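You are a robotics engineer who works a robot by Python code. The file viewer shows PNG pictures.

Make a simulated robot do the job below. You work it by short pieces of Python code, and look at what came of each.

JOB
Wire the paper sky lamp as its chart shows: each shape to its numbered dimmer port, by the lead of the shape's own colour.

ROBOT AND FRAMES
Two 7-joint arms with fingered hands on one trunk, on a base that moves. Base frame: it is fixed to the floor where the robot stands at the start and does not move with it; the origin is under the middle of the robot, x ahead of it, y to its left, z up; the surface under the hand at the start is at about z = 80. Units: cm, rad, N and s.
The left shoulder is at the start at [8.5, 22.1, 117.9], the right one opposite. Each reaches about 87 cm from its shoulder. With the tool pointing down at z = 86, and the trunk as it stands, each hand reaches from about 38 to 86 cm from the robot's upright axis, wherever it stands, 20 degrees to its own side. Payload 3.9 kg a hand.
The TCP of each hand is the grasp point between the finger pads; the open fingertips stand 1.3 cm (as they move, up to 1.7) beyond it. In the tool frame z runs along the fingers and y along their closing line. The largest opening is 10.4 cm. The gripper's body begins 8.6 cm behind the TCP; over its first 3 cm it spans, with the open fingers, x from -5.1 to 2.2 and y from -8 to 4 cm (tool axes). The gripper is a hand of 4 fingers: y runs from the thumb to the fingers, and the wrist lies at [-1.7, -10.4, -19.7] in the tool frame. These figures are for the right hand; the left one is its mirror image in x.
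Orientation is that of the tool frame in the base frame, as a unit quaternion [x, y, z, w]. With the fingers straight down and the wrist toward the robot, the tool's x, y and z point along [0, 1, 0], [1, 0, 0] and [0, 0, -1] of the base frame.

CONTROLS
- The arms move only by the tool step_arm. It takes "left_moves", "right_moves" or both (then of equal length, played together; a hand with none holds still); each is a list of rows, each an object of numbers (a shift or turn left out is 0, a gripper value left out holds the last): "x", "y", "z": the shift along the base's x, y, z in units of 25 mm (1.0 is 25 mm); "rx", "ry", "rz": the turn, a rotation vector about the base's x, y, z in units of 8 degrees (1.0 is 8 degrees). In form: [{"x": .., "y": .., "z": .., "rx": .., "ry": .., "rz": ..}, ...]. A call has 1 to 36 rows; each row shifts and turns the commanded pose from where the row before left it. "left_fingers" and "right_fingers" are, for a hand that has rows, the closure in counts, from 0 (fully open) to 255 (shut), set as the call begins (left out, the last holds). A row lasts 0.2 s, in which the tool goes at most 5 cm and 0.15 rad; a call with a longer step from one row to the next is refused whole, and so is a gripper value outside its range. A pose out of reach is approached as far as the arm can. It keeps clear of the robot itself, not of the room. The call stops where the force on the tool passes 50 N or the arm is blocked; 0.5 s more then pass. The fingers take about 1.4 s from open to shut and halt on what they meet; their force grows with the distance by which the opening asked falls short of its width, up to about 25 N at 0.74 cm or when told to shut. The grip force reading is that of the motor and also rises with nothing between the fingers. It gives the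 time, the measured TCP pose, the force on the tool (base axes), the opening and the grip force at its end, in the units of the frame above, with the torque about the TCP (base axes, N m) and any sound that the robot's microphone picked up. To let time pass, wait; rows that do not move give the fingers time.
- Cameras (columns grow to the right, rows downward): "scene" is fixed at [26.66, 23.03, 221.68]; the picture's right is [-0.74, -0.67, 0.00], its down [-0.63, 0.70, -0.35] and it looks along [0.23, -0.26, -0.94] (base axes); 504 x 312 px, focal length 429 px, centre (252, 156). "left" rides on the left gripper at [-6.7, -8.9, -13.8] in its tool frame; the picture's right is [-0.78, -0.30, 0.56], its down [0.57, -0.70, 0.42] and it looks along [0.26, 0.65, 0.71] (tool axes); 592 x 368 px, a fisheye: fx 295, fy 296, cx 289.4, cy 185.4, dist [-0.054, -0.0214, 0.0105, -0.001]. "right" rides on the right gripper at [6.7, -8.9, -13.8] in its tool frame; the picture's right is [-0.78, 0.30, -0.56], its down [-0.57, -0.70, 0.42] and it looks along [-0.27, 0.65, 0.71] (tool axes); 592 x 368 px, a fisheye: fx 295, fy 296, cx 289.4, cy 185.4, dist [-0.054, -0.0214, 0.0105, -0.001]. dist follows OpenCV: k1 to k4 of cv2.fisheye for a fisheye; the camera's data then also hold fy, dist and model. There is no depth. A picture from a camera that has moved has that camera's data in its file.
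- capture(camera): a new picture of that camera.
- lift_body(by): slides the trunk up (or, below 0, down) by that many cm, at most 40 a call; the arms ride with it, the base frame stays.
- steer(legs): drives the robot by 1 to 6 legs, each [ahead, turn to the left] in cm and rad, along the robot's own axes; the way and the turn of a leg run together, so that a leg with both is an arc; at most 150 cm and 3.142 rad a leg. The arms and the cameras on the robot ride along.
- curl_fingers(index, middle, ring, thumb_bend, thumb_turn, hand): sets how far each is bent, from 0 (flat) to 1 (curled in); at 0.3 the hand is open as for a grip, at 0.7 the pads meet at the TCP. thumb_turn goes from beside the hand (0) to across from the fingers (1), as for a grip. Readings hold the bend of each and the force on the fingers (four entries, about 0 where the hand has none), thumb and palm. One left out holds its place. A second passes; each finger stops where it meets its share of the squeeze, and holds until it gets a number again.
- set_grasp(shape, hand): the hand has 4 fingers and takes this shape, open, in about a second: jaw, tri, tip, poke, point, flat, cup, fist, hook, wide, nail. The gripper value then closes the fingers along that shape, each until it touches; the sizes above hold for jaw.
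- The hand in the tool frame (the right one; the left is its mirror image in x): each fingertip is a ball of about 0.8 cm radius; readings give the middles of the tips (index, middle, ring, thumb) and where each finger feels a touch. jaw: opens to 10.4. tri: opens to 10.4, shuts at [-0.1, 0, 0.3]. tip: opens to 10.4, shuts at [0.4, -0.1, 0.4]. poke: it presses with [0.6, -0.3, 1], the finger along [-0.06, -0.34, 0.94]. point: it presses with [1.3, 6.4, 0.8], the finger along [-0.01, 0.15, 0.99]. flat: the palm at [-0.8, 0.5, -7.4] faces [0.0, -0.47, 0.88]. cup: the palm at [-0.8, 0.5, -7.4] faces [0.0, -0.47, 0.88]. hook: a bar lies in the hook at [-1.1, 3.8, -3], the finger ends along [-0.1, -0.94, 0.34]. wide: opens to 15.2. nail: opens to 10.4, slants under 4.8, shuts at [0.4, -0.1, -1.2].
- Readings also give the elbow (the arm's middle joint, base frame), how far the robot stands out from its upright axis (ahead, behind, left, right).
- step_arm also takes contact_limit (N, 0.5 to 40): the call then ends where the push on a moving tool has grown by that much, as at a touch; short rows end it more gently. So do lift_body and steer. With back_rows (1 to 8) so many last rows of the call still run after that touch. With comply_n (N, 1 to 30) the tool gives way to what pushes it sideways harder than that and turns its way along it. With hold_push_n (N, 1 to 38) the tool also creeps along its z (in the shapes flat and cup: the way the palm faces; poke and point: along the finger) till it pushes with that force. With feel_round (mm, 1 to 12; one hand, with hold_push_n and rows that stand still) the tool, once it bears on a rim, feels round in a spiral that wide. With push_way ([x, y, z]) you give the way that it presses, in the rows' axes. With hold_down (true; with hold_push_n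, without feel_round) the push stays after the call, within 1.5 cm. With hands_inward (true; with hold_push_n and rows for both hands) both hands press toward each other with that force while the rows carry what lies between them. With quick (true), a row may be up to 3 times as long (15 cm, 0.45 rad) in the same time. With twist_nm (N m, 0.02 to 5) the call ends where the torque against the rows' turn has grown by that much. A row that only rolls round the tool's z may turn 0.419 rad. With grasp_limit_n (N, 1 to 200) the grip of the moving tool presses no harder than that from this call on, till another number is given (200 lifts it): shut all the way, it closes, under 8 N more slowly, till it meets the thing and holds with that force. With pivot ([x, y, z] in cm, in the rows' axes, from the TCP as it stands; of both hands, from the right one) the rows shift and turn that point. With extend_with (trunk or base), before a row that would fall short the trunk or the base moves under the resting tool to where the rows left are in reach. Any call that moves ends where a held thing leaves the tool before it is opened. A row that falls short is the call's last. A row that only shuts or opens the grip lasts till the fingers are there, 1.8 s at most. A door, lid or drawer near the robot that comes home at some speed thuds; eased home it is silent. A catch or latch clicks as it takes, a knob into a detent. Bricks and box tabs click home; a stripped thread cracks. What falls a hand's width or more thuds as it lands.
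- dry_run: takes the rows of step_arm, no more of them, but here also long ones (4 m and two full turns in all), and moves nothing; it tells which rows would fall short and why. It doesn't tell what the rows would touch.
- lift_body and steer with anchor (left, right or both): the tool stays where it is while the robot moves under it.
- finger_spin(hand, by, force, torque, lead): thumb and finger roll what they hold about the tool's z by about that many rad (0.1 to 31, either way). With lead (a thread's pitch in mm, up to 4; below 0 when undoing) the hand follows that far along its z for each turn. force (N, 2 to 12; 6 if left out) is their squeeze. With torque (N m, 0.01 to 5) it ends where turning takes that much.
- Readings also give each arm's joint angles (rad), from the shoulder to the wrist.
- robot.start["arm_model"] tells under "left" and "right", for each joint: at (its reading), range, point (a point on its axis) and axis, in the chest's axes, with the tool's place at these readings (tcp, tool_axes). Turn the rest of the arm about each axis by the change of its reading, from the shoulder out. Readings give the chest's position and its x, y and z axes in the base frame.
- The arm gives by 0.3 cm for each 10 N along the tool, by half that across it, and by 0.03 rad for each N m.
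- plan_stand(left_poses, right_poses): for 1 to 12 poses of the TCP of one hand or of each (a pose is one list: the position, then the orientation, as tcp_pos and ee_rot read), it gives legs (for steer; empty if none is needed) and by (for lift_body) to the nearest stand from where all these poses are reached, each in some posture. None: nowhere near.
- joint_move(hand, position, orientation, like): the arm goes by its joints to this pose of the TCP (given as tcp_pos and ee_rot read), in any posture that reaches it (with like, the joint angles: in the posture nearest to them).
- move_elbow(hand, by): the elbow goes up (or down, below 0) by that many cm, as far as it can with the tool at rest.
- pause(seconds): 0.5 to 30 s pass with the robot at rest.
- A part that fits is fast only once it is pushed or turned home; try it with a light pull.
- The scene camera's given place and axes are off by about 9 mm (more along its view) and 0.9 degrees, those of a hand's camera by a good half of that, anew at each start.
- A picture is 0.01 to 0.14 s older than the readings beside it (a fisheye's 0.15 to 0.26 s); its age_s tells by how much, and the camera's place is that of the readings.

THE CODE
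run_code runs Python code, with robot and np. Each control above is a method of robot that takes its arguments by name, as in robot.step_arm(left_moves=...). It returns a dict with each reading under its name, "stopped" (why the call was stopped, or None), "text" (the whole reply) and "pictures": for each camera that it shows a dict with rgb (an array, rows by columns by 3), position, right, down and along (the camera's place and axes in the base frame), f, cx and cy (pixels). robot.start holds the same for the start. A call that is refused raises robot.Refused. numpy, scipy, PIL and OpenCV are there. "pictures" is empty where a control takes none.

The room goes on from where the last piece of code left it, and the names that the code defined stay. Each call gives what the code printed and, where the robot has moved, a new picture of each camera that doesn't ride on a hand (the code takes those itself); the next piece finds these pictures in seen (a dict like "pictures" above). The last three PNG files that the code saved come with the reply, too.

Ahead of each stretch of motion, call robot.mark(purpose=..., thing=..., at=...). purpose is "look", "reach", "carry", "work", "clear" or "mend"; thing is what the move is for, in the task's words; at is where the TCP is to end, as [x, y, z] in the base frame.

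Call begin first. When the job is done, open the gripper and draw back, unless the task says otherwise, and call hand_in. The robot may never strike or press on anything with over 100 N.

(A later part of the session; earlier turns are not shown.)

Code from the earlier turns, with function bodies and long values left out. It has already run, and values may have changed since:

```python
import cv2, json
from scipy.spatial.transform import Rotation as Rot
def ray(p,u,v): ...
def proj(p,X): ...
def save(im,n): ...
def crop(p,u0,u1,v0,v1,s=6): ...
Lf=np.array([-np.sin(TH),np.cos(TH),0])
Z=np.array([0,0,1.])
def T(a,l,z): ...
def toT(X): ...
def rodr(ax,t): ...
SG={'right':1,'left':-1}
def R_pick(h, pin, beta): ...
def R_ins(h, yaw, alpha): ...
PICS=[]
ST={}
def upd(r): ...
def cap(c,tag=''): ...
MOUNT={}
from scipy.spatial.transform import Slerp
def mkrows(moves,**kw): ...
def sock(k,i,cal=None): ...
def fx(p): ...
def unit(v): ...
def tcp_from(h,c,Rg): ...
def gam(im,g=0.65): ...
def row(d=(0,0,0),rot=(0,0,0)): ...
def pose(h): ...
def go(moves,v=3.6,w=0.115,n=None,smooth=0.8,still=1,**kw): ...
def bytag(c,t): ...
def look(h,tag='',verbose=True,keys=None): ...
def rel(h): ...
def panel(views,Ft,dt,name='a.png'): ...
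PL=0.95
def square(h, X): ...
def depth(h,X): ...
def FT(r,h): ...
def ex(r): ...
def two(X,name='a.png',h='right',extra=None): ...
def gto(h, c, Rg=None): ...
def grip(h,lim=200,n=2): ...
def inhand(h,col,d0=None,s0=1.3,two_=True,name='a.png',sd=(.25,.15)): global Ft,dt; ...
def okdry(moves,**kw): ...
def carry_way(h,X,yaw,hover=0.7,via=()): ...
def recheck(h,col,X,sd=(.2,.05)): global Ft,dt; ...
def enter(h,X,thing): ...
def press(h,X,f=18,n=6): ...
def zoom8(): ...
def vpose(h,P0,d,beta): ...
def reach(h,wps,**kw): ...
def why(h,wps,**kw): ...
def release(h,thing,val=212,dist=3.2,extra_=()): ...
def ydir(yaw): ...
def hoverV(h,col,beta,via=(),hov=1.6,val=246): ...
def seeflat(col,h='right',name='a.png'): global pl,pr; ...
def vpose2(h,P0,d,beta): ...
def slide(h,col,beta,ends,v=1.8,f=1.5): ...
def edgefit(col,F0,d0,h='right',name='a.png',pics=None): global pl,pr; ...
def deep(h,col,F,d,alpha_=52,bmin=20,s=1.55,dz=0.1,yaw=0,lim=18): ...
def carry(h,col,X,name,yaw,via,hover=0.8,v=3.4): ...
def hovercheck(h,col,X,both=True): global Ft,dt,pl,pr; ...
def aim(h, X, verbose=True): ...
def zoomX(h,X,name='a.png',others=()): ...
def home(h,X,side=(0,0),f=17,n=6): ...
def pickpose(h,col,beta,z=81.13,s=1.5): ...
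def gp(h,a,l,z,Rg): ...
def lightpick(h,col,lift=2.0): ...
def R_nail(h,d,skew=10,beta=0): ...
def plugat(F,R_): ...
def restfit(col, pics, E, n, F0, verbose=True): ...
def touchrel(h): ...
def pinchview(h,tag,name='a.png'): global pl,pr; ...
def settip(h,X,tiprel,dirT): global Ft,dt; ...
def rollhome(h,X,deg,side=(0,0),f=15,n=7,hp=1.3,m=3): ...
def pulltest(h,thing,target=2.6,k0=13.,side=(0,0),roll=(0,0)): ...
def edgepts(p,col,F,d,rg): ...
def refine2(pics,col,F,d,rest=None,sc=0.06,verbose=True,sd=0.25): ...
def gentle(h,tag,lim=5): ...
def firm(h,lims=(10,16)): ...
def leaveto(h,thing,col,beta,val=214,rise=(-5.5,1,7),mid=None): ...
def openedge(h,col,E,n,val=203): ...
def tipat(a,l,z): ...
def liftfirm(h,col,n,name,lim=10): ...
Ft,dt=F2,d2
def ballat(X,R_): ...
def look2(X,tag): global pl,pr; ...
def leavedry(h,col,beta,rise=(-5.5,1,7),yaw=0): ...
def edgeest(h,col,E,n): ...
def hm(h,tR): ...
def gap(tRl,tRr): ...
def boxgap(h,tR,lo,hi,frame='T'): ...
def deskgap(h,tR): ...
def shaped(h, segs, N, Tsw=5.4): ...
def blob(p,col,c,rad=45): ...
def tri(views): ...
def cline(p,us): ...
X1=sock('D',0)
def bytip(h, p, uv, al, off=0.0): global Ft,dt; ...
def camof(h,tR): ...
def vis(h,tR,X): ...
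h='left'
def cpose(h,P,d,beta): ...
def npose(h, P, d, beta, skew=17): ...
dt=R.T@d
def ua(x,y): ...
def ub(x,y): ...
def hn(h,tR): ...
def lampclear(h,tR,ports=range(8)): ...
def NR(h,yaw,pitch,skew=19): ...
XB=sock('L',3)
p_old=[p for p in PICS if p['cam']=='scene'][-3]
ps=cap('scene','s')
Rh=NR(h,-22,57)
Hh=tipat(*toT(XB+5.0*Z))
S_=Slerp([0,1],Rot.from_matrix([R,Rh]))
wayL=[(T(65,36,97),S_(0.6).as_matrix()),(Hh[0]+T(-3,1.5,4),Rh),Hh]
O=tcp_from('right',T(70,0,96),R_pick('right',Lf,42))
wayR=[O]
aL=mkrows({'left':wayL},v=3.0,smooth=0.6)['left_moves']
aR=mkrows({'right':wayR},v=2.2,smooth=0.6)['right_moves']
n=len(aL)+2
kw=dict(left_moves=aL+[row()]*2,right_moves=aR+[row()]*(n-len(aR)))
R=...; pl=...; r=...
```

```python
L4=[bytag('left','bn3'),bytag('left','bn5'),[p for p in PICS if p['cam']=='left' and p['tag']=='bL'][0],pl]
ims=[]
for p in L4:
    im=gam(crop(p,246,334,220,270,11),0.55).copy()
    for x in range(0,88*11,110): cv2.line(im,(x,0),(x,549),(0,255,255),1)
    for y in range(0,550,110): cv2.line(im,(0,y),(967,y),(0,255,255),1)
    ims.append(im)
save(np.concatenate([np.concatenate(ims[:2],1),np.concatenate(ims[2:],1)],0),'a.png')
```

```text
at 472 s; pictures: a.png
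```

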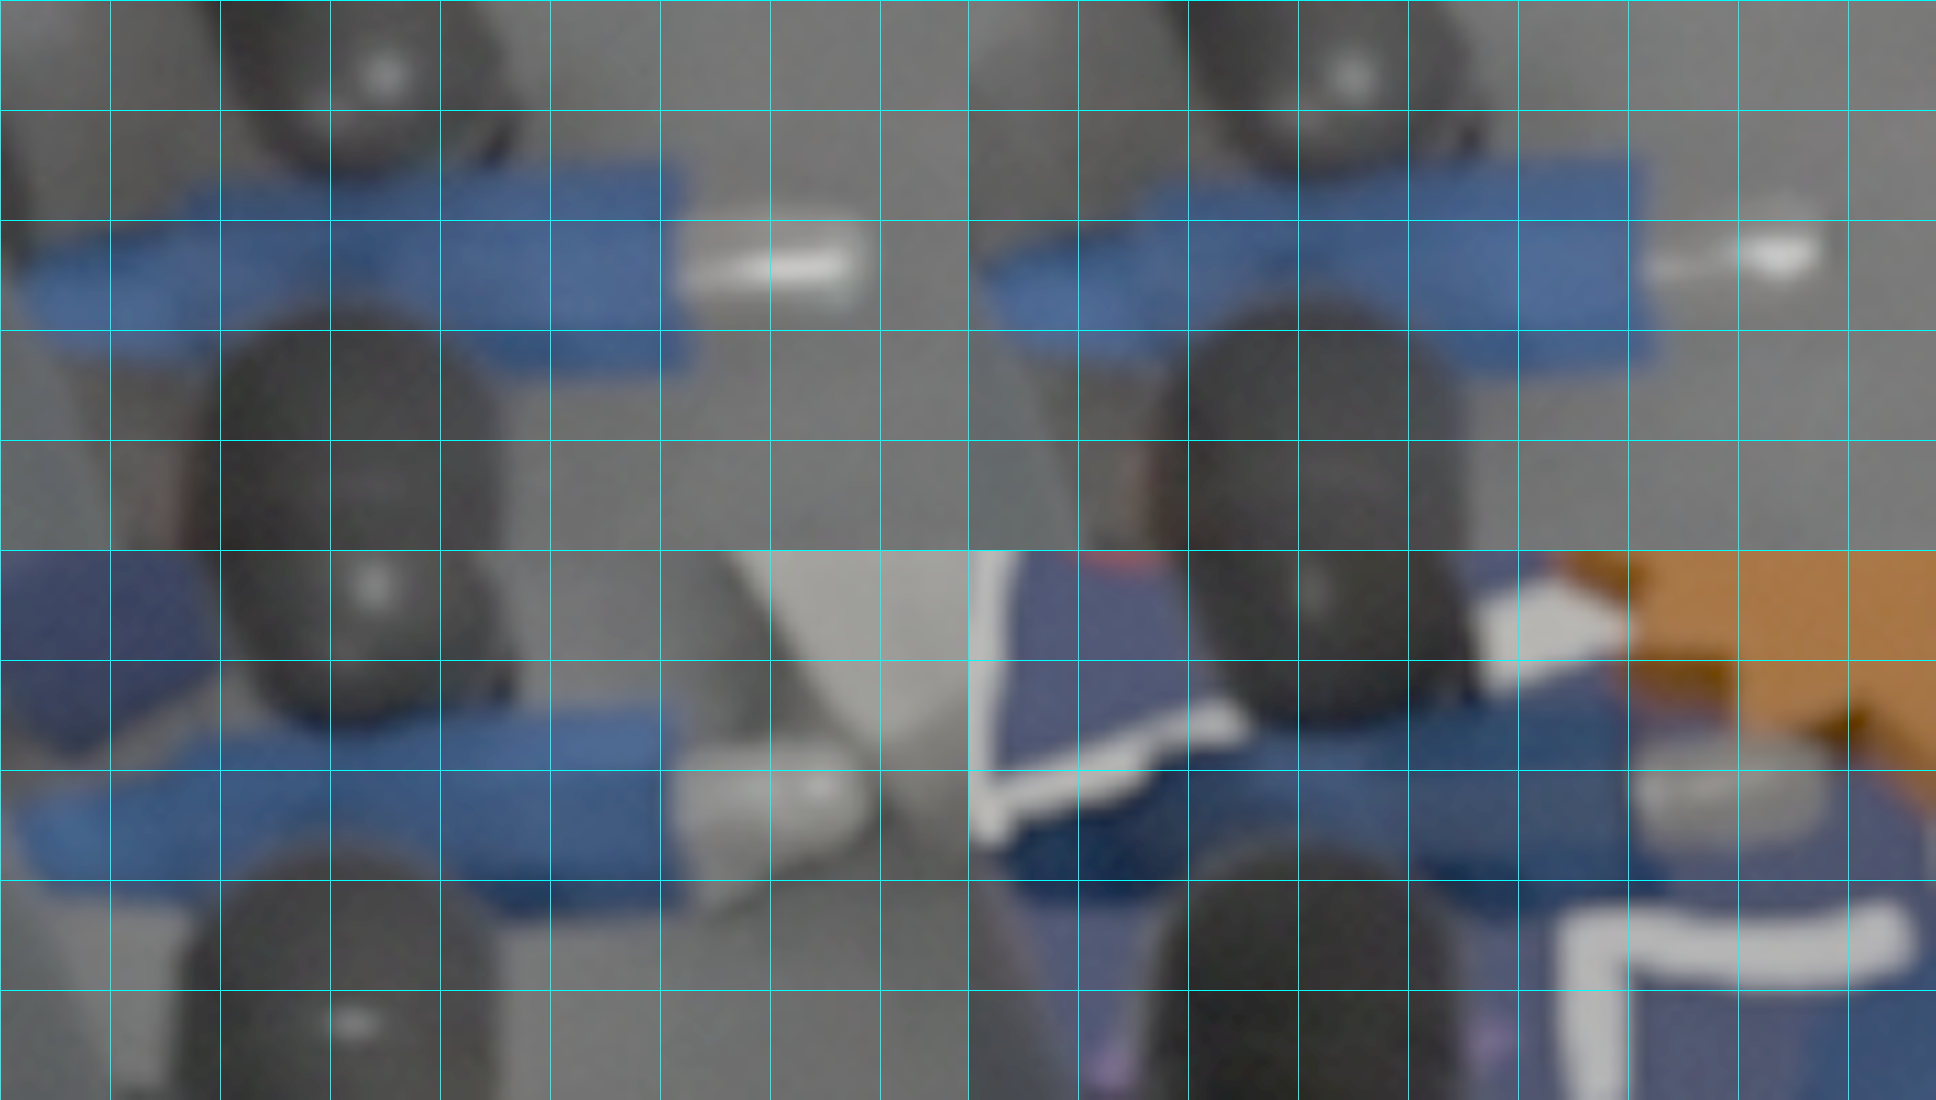

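```python
def bytip(h,p,uv,al,off=0.0,verbose=True):
    global Ft,dt
    t,R=pose(h); q=fx(p); o=R.T@(q['position']-t); d=R.T@ray(q,*uv); tips=np.array(ST[h+'_fingertips']); cm=(tips[0]+tips[3])/2; e=unit(tips[0]-tips[3]); zf=unit(Z-e*e[2]); xg=np.cross(e,zf)*SG[h]
    a_=np.radians(al); cm=cm+off*(np.sin(a_)*zf-np.cos(a_)*xg)
    ss=np.linspace(13,20,1401); X=o+ss[:,None]*d; V=X-cm; an=np.degrees(np.arctan2(V@xg,V@zf)); j=np.argmin(abs(an-al))
    dt=unit(V[j]); Ft=X[j]-PL*dt
    if verbose: rel(h)
uvt=np.array([246+862.5/11-.5,220+238.5/11-.5])
for al in (67,75,71):
    bytip(h,pl,uvt,al,0.18); print(al,depth(h,XB),toT(pose(h)[1]@dt).round(3))
t,R=pose(h); hv=unit(R[:,2]*[1,1,0]); Rg=R_ins(h,-22,58); hv=unit(Rg[:,2]*[1,1,0])
dwant=unit(-Z-np.tan(np.radians(12))*hv); Rh=Rot.align_vectors([dwant],[R@dt])[0].as_matrix()@R
def ballat(X,R_): return X-R_@(Ft+(PL-0.23)*dt),R_
Hh=ballat(XB+1.03*Z,Rh); print(lampclear(h,Hh,range(1,8)),np.degrees(Rot.from_matrix(Rh@R.T).magnitude()))
robot.mark(purpose='carry',thing='blue lead plug to the cloud socket',at=Hh[0].round(1).tolist())
r=go({h:[Hh]},v=0.8,w=0.05,still=2,contact_limit=3); touchrel(h)
pr=look('right','bL2',verbose=False); pl=look('left','bL2',verbose=False); print(len(pr['ob']),len(pl['ob']))
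t,R=pose(h); panel([(pl,(t,R)),(pr,(t,R))],Ft,dt); print(depth(h,XB))
save(gam(crop(pl,100,592,0,368,3),0.6),'b.png')
```

```text
pinch behind front 1.45, axis offset along closing 0.00, outward 0.18, angle to closing 5.3, alpha 67.2
67 [ 0.42 -0.52  5.22] [-0.166  0.028 -0.986]
pinch behind front 1.46, axis offset along closing 0.00, outward 0.18, angle to closing 1.7, alpha 75.0
75 [ 0.15 -0.28  5.27] [-0.275  0.129 -0.953]
pinch behind front 1.45, axis offset along closing -0.00, outward 0.18, angle to closing 3.6, alpha 71.0
71 [ 0.29 -0.4   5.24] [-0.22   0.077 -0.972]
('plugs', (2.8, 2, 15), 'shapes', (1.4, 12), 'cam', [67.3, 37.4, 85.5]) 1.608828372856873
left rows 10 err [ 0.09  0.18 -0.02] rot 0.006 w 0.23 ff [9.3, 0.1, 0.0, 0.1, 9.3, 0.0] F [0.3, 0.2, 0.2]
   >> ['stops so far: 1']
touch outward [0.4  0.44] gap 2.23 [9.3, 0.1, 0.0, 0.1, 9.3, 0.0]
4 0
[-0.06  0.15  0.78]
at 475 s; pictures: scene, a.png, b.png
```

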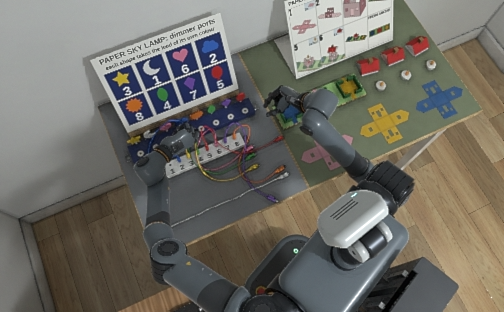

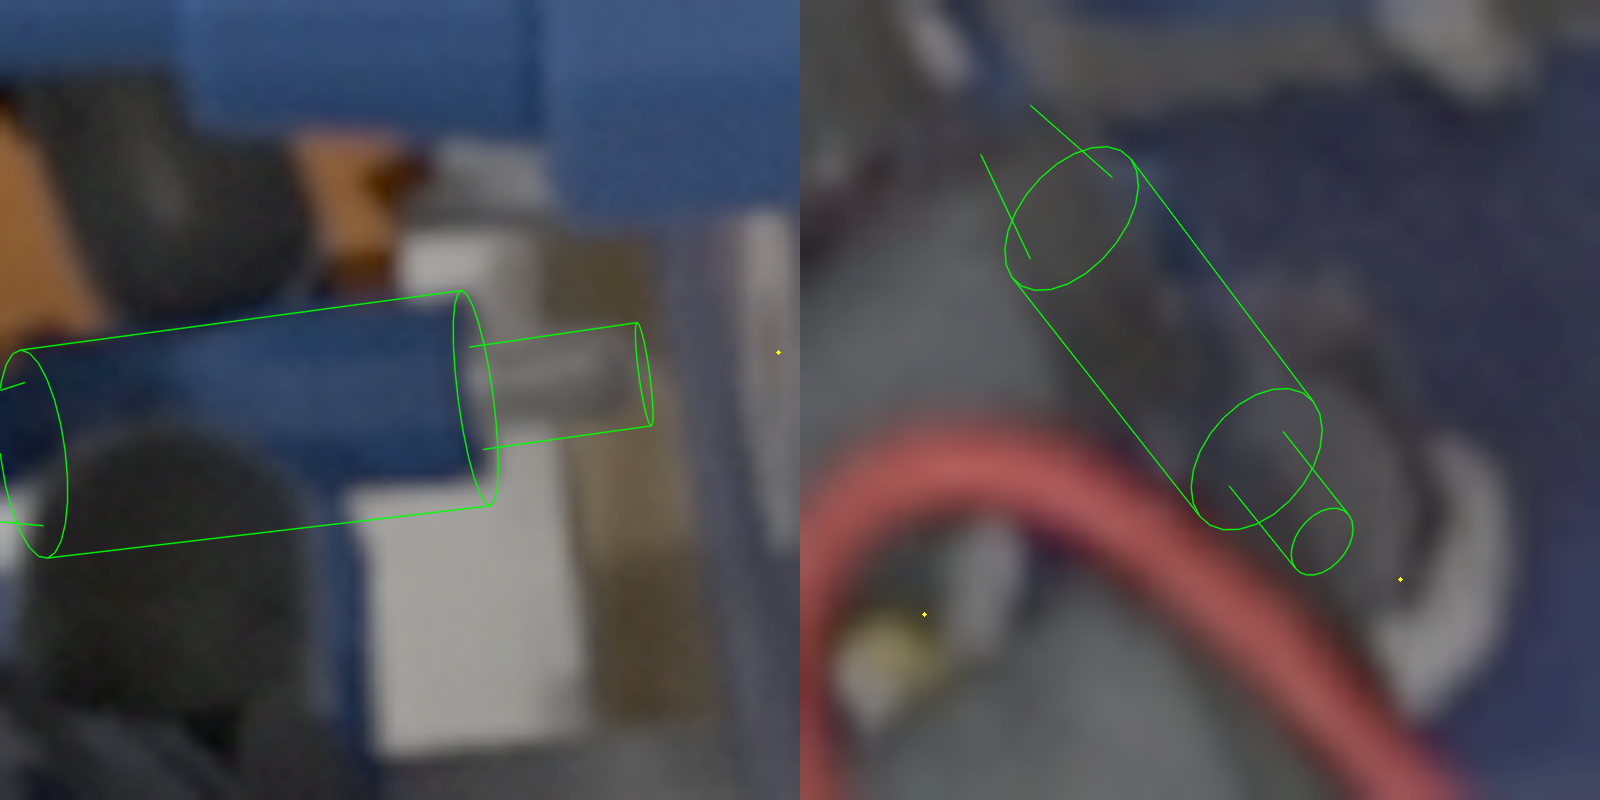

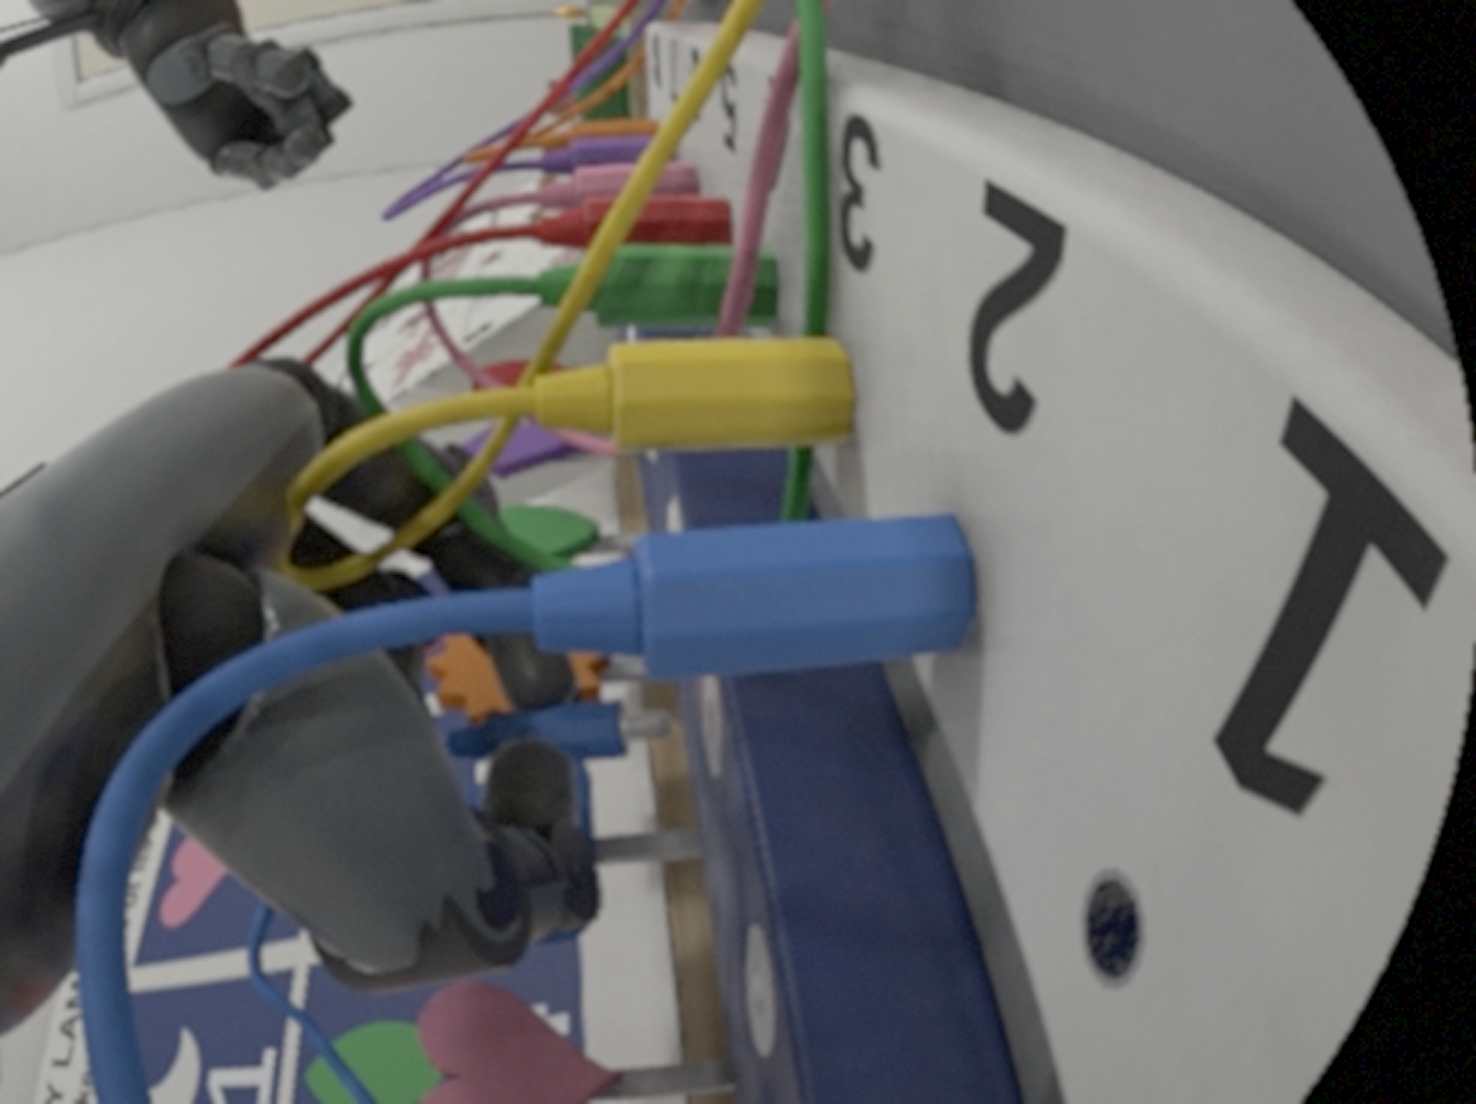

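```python
q=fx(pl)
for nm,X,uv in [('D1',X1,(1113,927)),('L2',sock('L',2),(760,990)),('L3',XB,(711,720))]:
    u=(np.array(uv)+.5)/3-.5+[100,0]; e=u-proj(q,X); d_=ray(q,*u); D=X-q['position']; print(nm,e.round(1),toT(D-d_*(D@d_)).round(2))
t,R=pose(h); print(toT(t+R@(Ft+(PL-0.23)*dt)-XB).round(2))
```

```text
D1 [-0.3  5.3] [-0.05 -0.09 -0.02]
L2 [-0.2  1.7] [-0.03 -0.07 -0.01]
L3 [-0.7  0.9] [-0.04 -0.03 -0.04]
[-0.02  0.13  1.  ]
at 475 s; pictures: none, as the robot has not moved
```

```python
t,R=pose(h); robot.mark(purpose='work',thing='blue lead plug into the cloud socket',at=(t+T(-0.5,0.2,-1.75)).round(1).tolist())
r=upd(robot.step_arm(left_moves=[row(T(0.04,-0.04,-0.3)),row(T(0.02,-0.02,-0.3)),row(T(0,0,-0.2)),row(T(0,0,-0.18)),row(T(0,0,-0.18)),row(),row()],contact_limit=3))
print(depth(h,XB),FT(r,h),ex(r)); touchrel(h); look2(XB,'bL3')
```

```text
[-0.08  0.06 -0.31] ('F', [1.2, 0.3, 2.8], 'mean', [0.9, -0.5, 2.4]) ['stops so far: 1']
touch outward [0.39 0.42] gap 2.14 [17.3, 0.1, 0.0, 0.0, 17.2, 0.0]
at 477 s; pictures: scene, a.png
```

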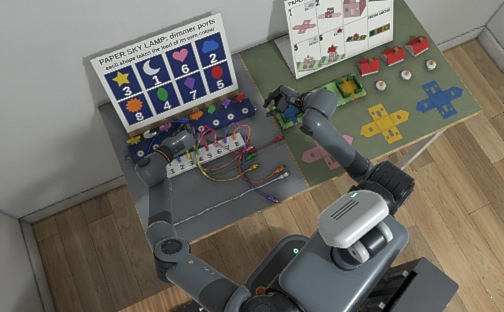

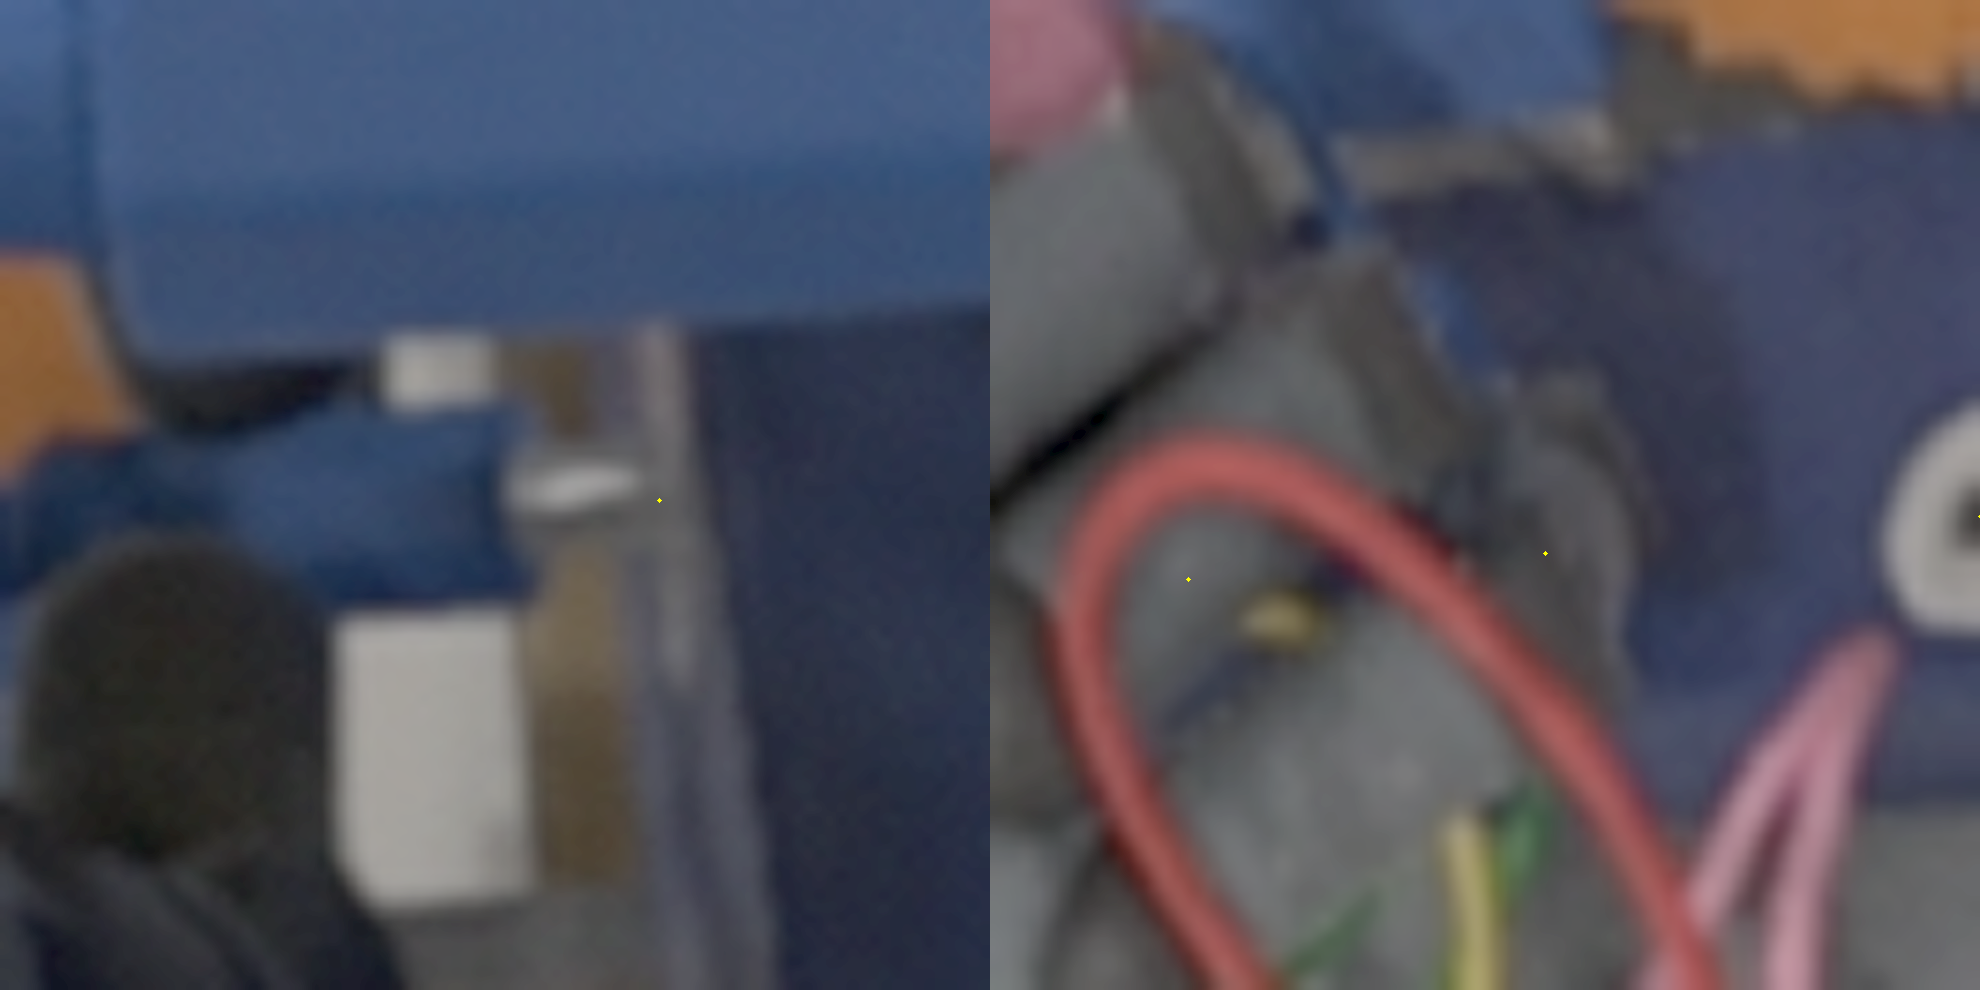

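```python
s2=toT(-0.5*hv)[:2]
r=rollhome(h,XB,(0,0),side=s2,f=5,n=7,m=4); touchrel(h); print(r['left_wrist_torque']); look2(XB,'bL4')
```

```text
roll [-0.43  0.06 -0.43] ('F', [2.4, -1.8, 2.9], 'mean', [2.4, -2.6, 3.7]) [20.5, 0.0, 0.0, 0.0, 20.1, 0.0] ['stops so far: 1']
touch outward [0.42 0.53] gap 2.08 [20.5, 0.0, 0.0, 0.0, 20.1, 0.0]
[0.06, 0.07, 0.04]
at 479 s; pictures: scene, a.png
```

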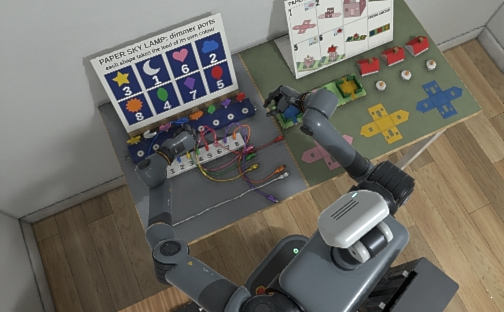

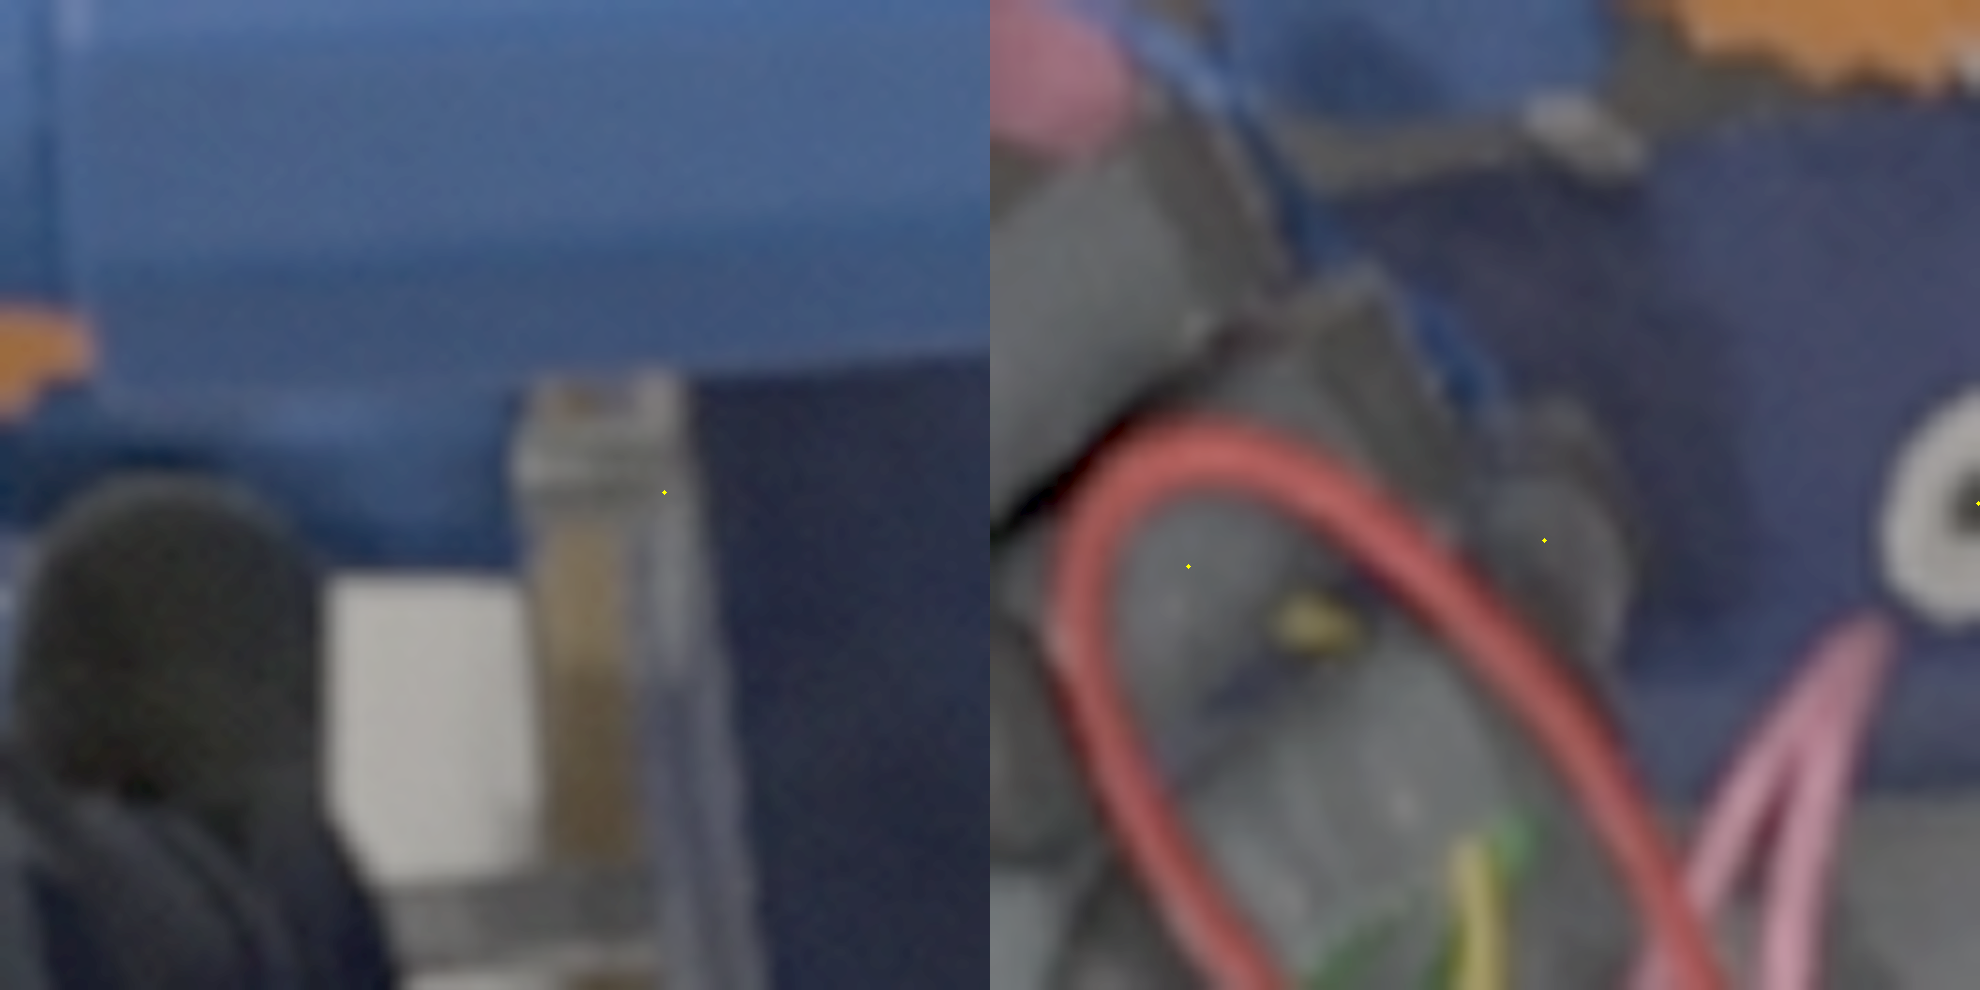

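```python
def press(h,X,rot=(0,0,0),side=(0,0,0),f=15,n=7,hp=0.0,m=3,**kw):
    t,R=pose(h); s=np.array(side,float)/m; rv_=np.array(rot,float)/m
    r=upd(robot.step_arm(**{h+'_moves':[row(s,rv_)]*m+[row()]*(n-m)},hold_push_n=f,push_way=[0,0,-1],pivot=(X+hp*Z-t).round(2).tolist(),**kw))
    print('press',depth(h,X),'F(T)',toT(np.array(r[h+'_mean force'])).round(1),toT(np.array(r[h+'_wrist_force'])).round(1),r[h+'_finger forces'],[e for e in ex(r) if 'stops so far' not in e]); return r
r=press(h,XB,rot=-5*hv+5*Z,side=-0.1*hv,f=7,n=7,m=4,grasp_limit_n=11,left_fingers=255); touchrel(h); look2(XB,'bL5')
```

```text
press [-0.62  0.23 -0.65] F(T) [ 1.5 -1.6  6. ] [ 3.1 -1.6  6.6] [13.4, 0.0, 0.0, 0.1, 13.4, 0.0] []
touch outward [0.38 0.45] gap 2.13 [13.4, 0.0, 0.0, 0.1, 13.4, 0.0]
at 480 s; pictures: scene, a.png
```

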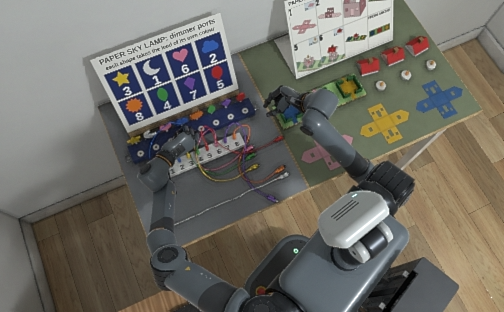

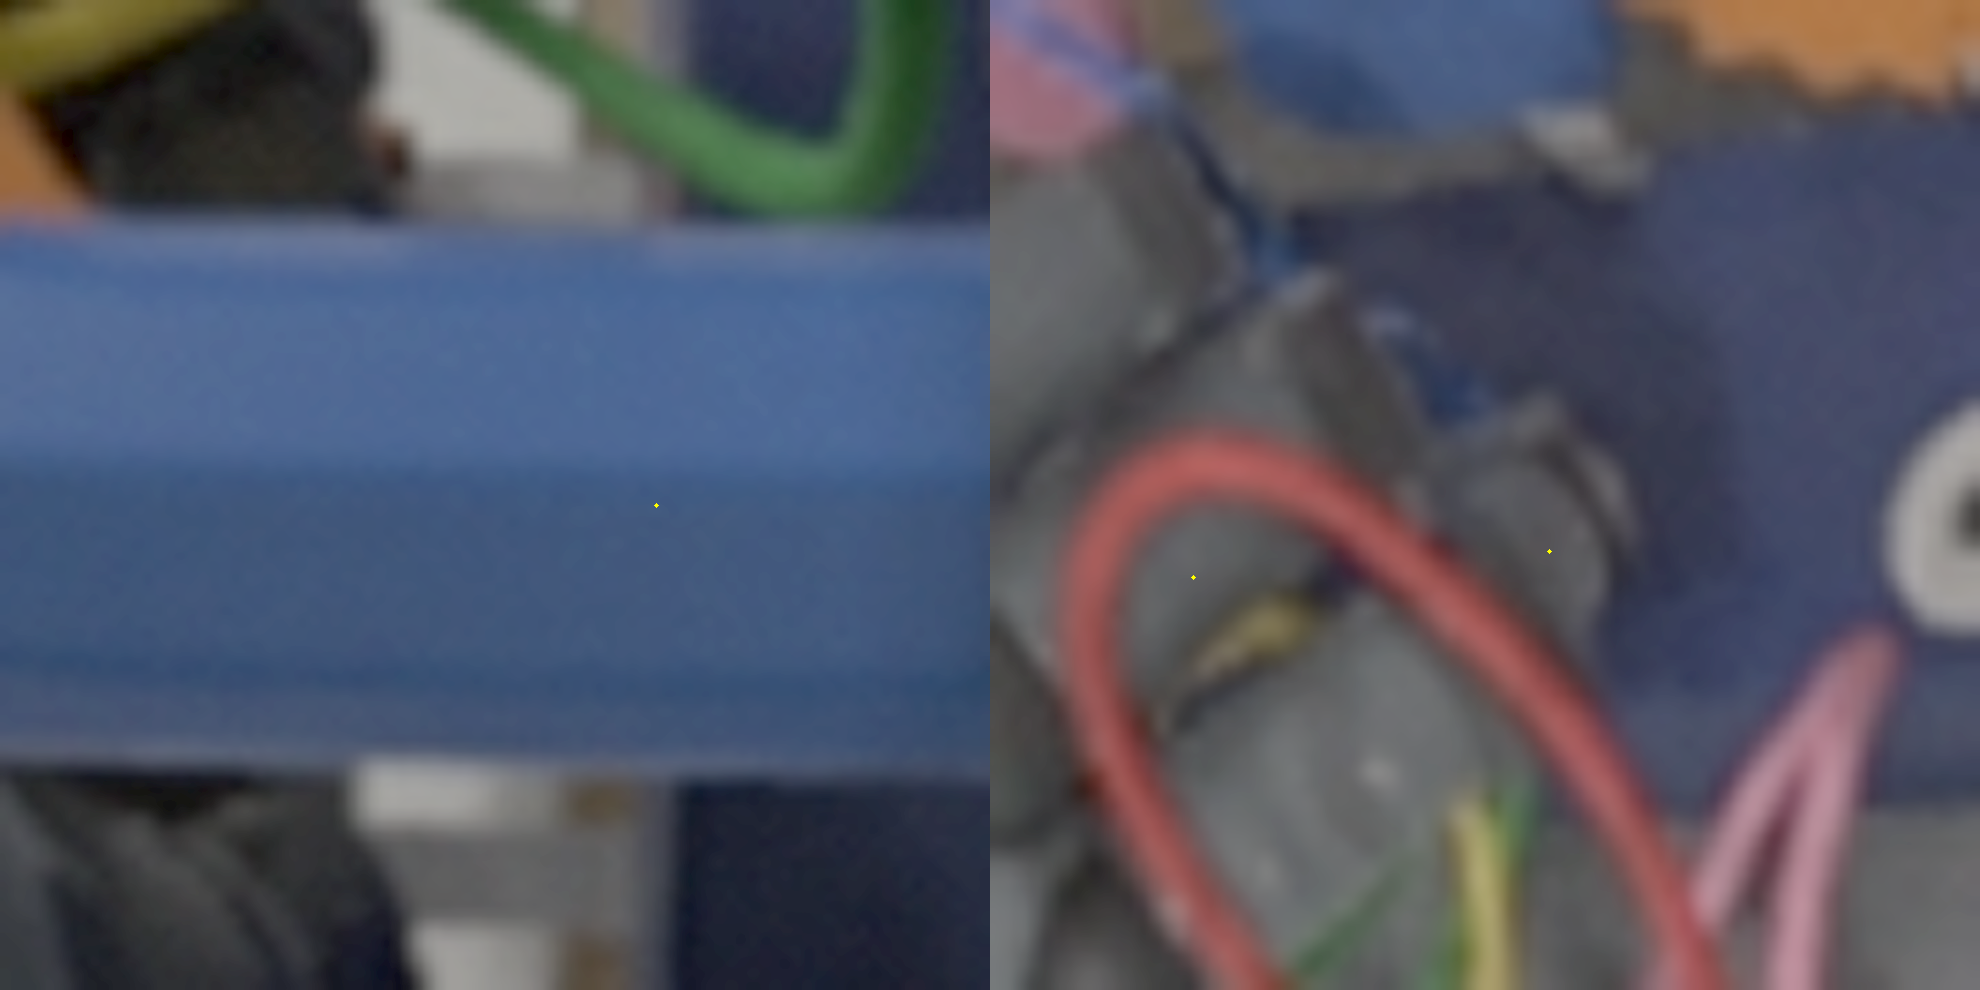

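```python
t,R=pose(h); tp=np.array(ST[h+'_fingertips']); print(toT(t+R@(tp[0]+tp[3])/2-XB).round(2))
r=press(h,XB,f=14,n=8,m=2); touchrel(h); t,R=pose(h); tp=np.array(ST[h+'_fingertips']); print(toT(t+R@(tp[0]+tp[3])/2-XB).round(2),r['left_wrist_torque'])
pl=look('left','bL6',verbose=False); pr=look('right','bL6',verbose=False)
save(np.concatenate([gam(crop(pl,150,450,120,368,3),0.6),gam(crop(pr,0,150,150,274,6),0.6)],1),'a.png')
```

```text
[-0.21  0.19  1.99]
press [-0.65  0.14 -0.83] F(T) [ 0.5 -1.5 11.6] [ 0.8 -1.3 13.6] [14.8, 0.0, 0.0, 0.1, 13.7, 0.1] []
touch outward [0.47 0.47] gap 2.10 [14.8, 0.0, 0.0, 0.1, 13.7, 0.1]
[-0.24  0.22  1.8 ] [0.11, 0.17, 0.0]
at 482 s; pictures: scene, a.png
```

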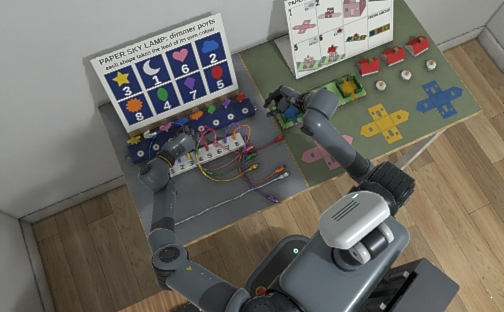

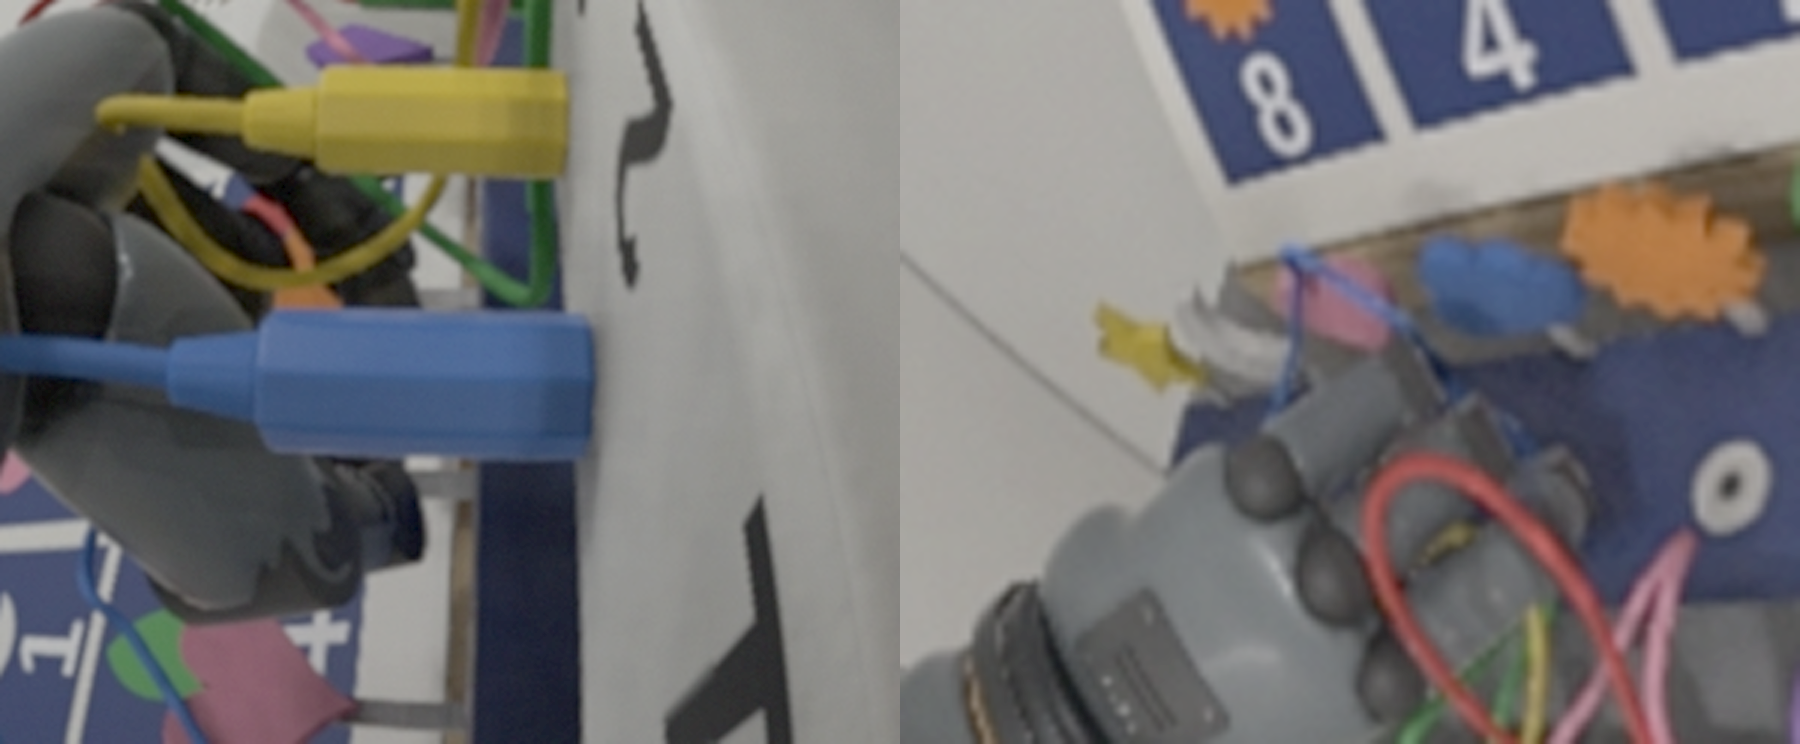

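```python
def pc(h,X):
    t,R=pose(h); tp=np.array(ST[h+'_fingertips']); return toT(t+R@(tp[0]+tp[3])/2-X).round(2)
r=press(h,XB,side=T(0.08,-0.15,0),f=15,n=6,m=3); touchrel(h); print(pc(h,XB),r['left_wrist_torque'])
```

```text
press [-0.66  0.04 -0.99] F(T) [-1.4  0.5 14.5] [-2.5  0.1 15.1] [15.4, 0.0, 0.0, 0.0, 14.9, 0.1] []
touch outward [0.42 0.47] gap 2.08 [15.4, 0.0, 0.0, 0.0, 14.9, 0.1]
[-0.28  0.13  1.66] [0.16, 0.16, 0.0]
at 483 s; pictures: scene
```

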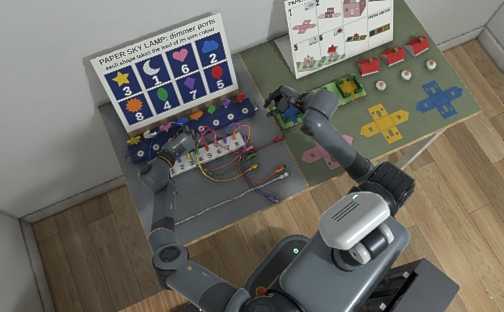

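```python
r=press(h,XB,side=T(0.18,-0.02,0),f=17,n=6,m=3); touchrel(h); print(pc(h,XB),r['left_wrist_torque'])
```

```text
press [-0.56  0.07 -1.05] F(T) [-4.4  0.8 16.4] [-4.6 -0.7 16.4] [17.3, 0.0, 0.1, 0.0, 15.4, 0.1] []
touch outward [0.47 0.45] gap 2.14 [17.3, 0.0, 0.1, 0.0, 15.4, 0.1]
[-0.17  0.21  1.59] [0.14, 0.15, 0.05]
at 485 s; pictures: scene
```

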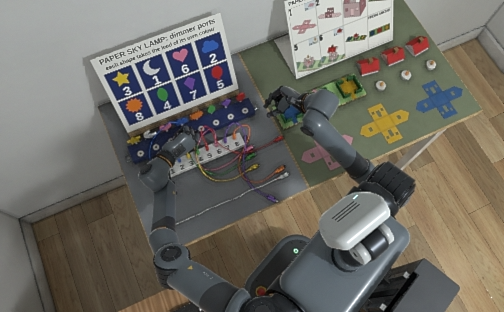

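```python
r=press(h,XB,side=T(-0.36,0.03,0),f=17,n=8,m=5); touchrel(h); print(pc(h,XB),r['left_wrist_torque'])
```

```text
press [-0.72  0.04 -1.22] F(T) [ 1.1 -0.6 15.8] [ 0.8 -0.9 15.9] [14.1, 0.1, 0.1, 0.1, 15.2, 0.0] []
touch outward [0.43 0.52] gap 2.14 [14.1, 0.1, 0.1, 0.1, 15.2, 0.0]
[-0.32  0.17  1.42] [0.15, 0.15, 0.06]
at 487 s; pictures: scene
```

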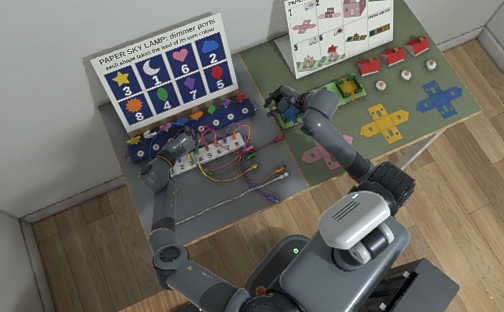

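```python
t,R=pose(h); cam=toT(t+R@MOUNT[h][0]); print(cam.round(1))
for dy in (5,7,9):
    Rn=rodr(Z,np.radians(dy)); c2=toT(XB+Rn@(t+R@MOUNT[h][0]-XB)); print(dy,c2.round(1),'l at dimmer row %.1f'%(26.15+(c2[1]-26.15)*7.8/(78.88-c2[0])),lampclear(h,(XB+Rn@(t-XB),Rn@R),range(1,8))[:4])
r=press(h,XB,rot=7*Z,side=T(-0.05,0,0),f=15,n=6,m=4); touchrel(h); print(pc(h,XB),r['left_wrist_torque']); look2(XB,'bL7')
```

```text
[65.6 36.5 82.9]
5 [64.8 35.3 82.9] l at dimmer row 31.2 ('plugs', (0.3, 2, 15), 'shapes', (2.1, 10))
7 [64.5 34.8 82.9] l at dimmer row 30.8 ('plugs', (0.2, 2, 15), 'shapes', (2.0, 10))
9 [64.2 34.3 82.9] l at dimmer row 30.4 ('plugs', (0.2, 2, 15), 'shapes', (2.0, 10))
press [-0.74  0.02 -1.22] F(T) [-0.1  1.  14.2] [ 0.5 -0.1 13.6] [14.1, 0.1, 0.0, 0.1, 15.5, 0.0] []
touch outward [0.44 0.45] gap 2.29 [14.1, 0.1, 0.0, 0.1, 15.5, 0.0]
[-0.28  0.16  1.45] [0.08, 0.09, -0.08]
at 488 s; pictures: scene, a.png
```

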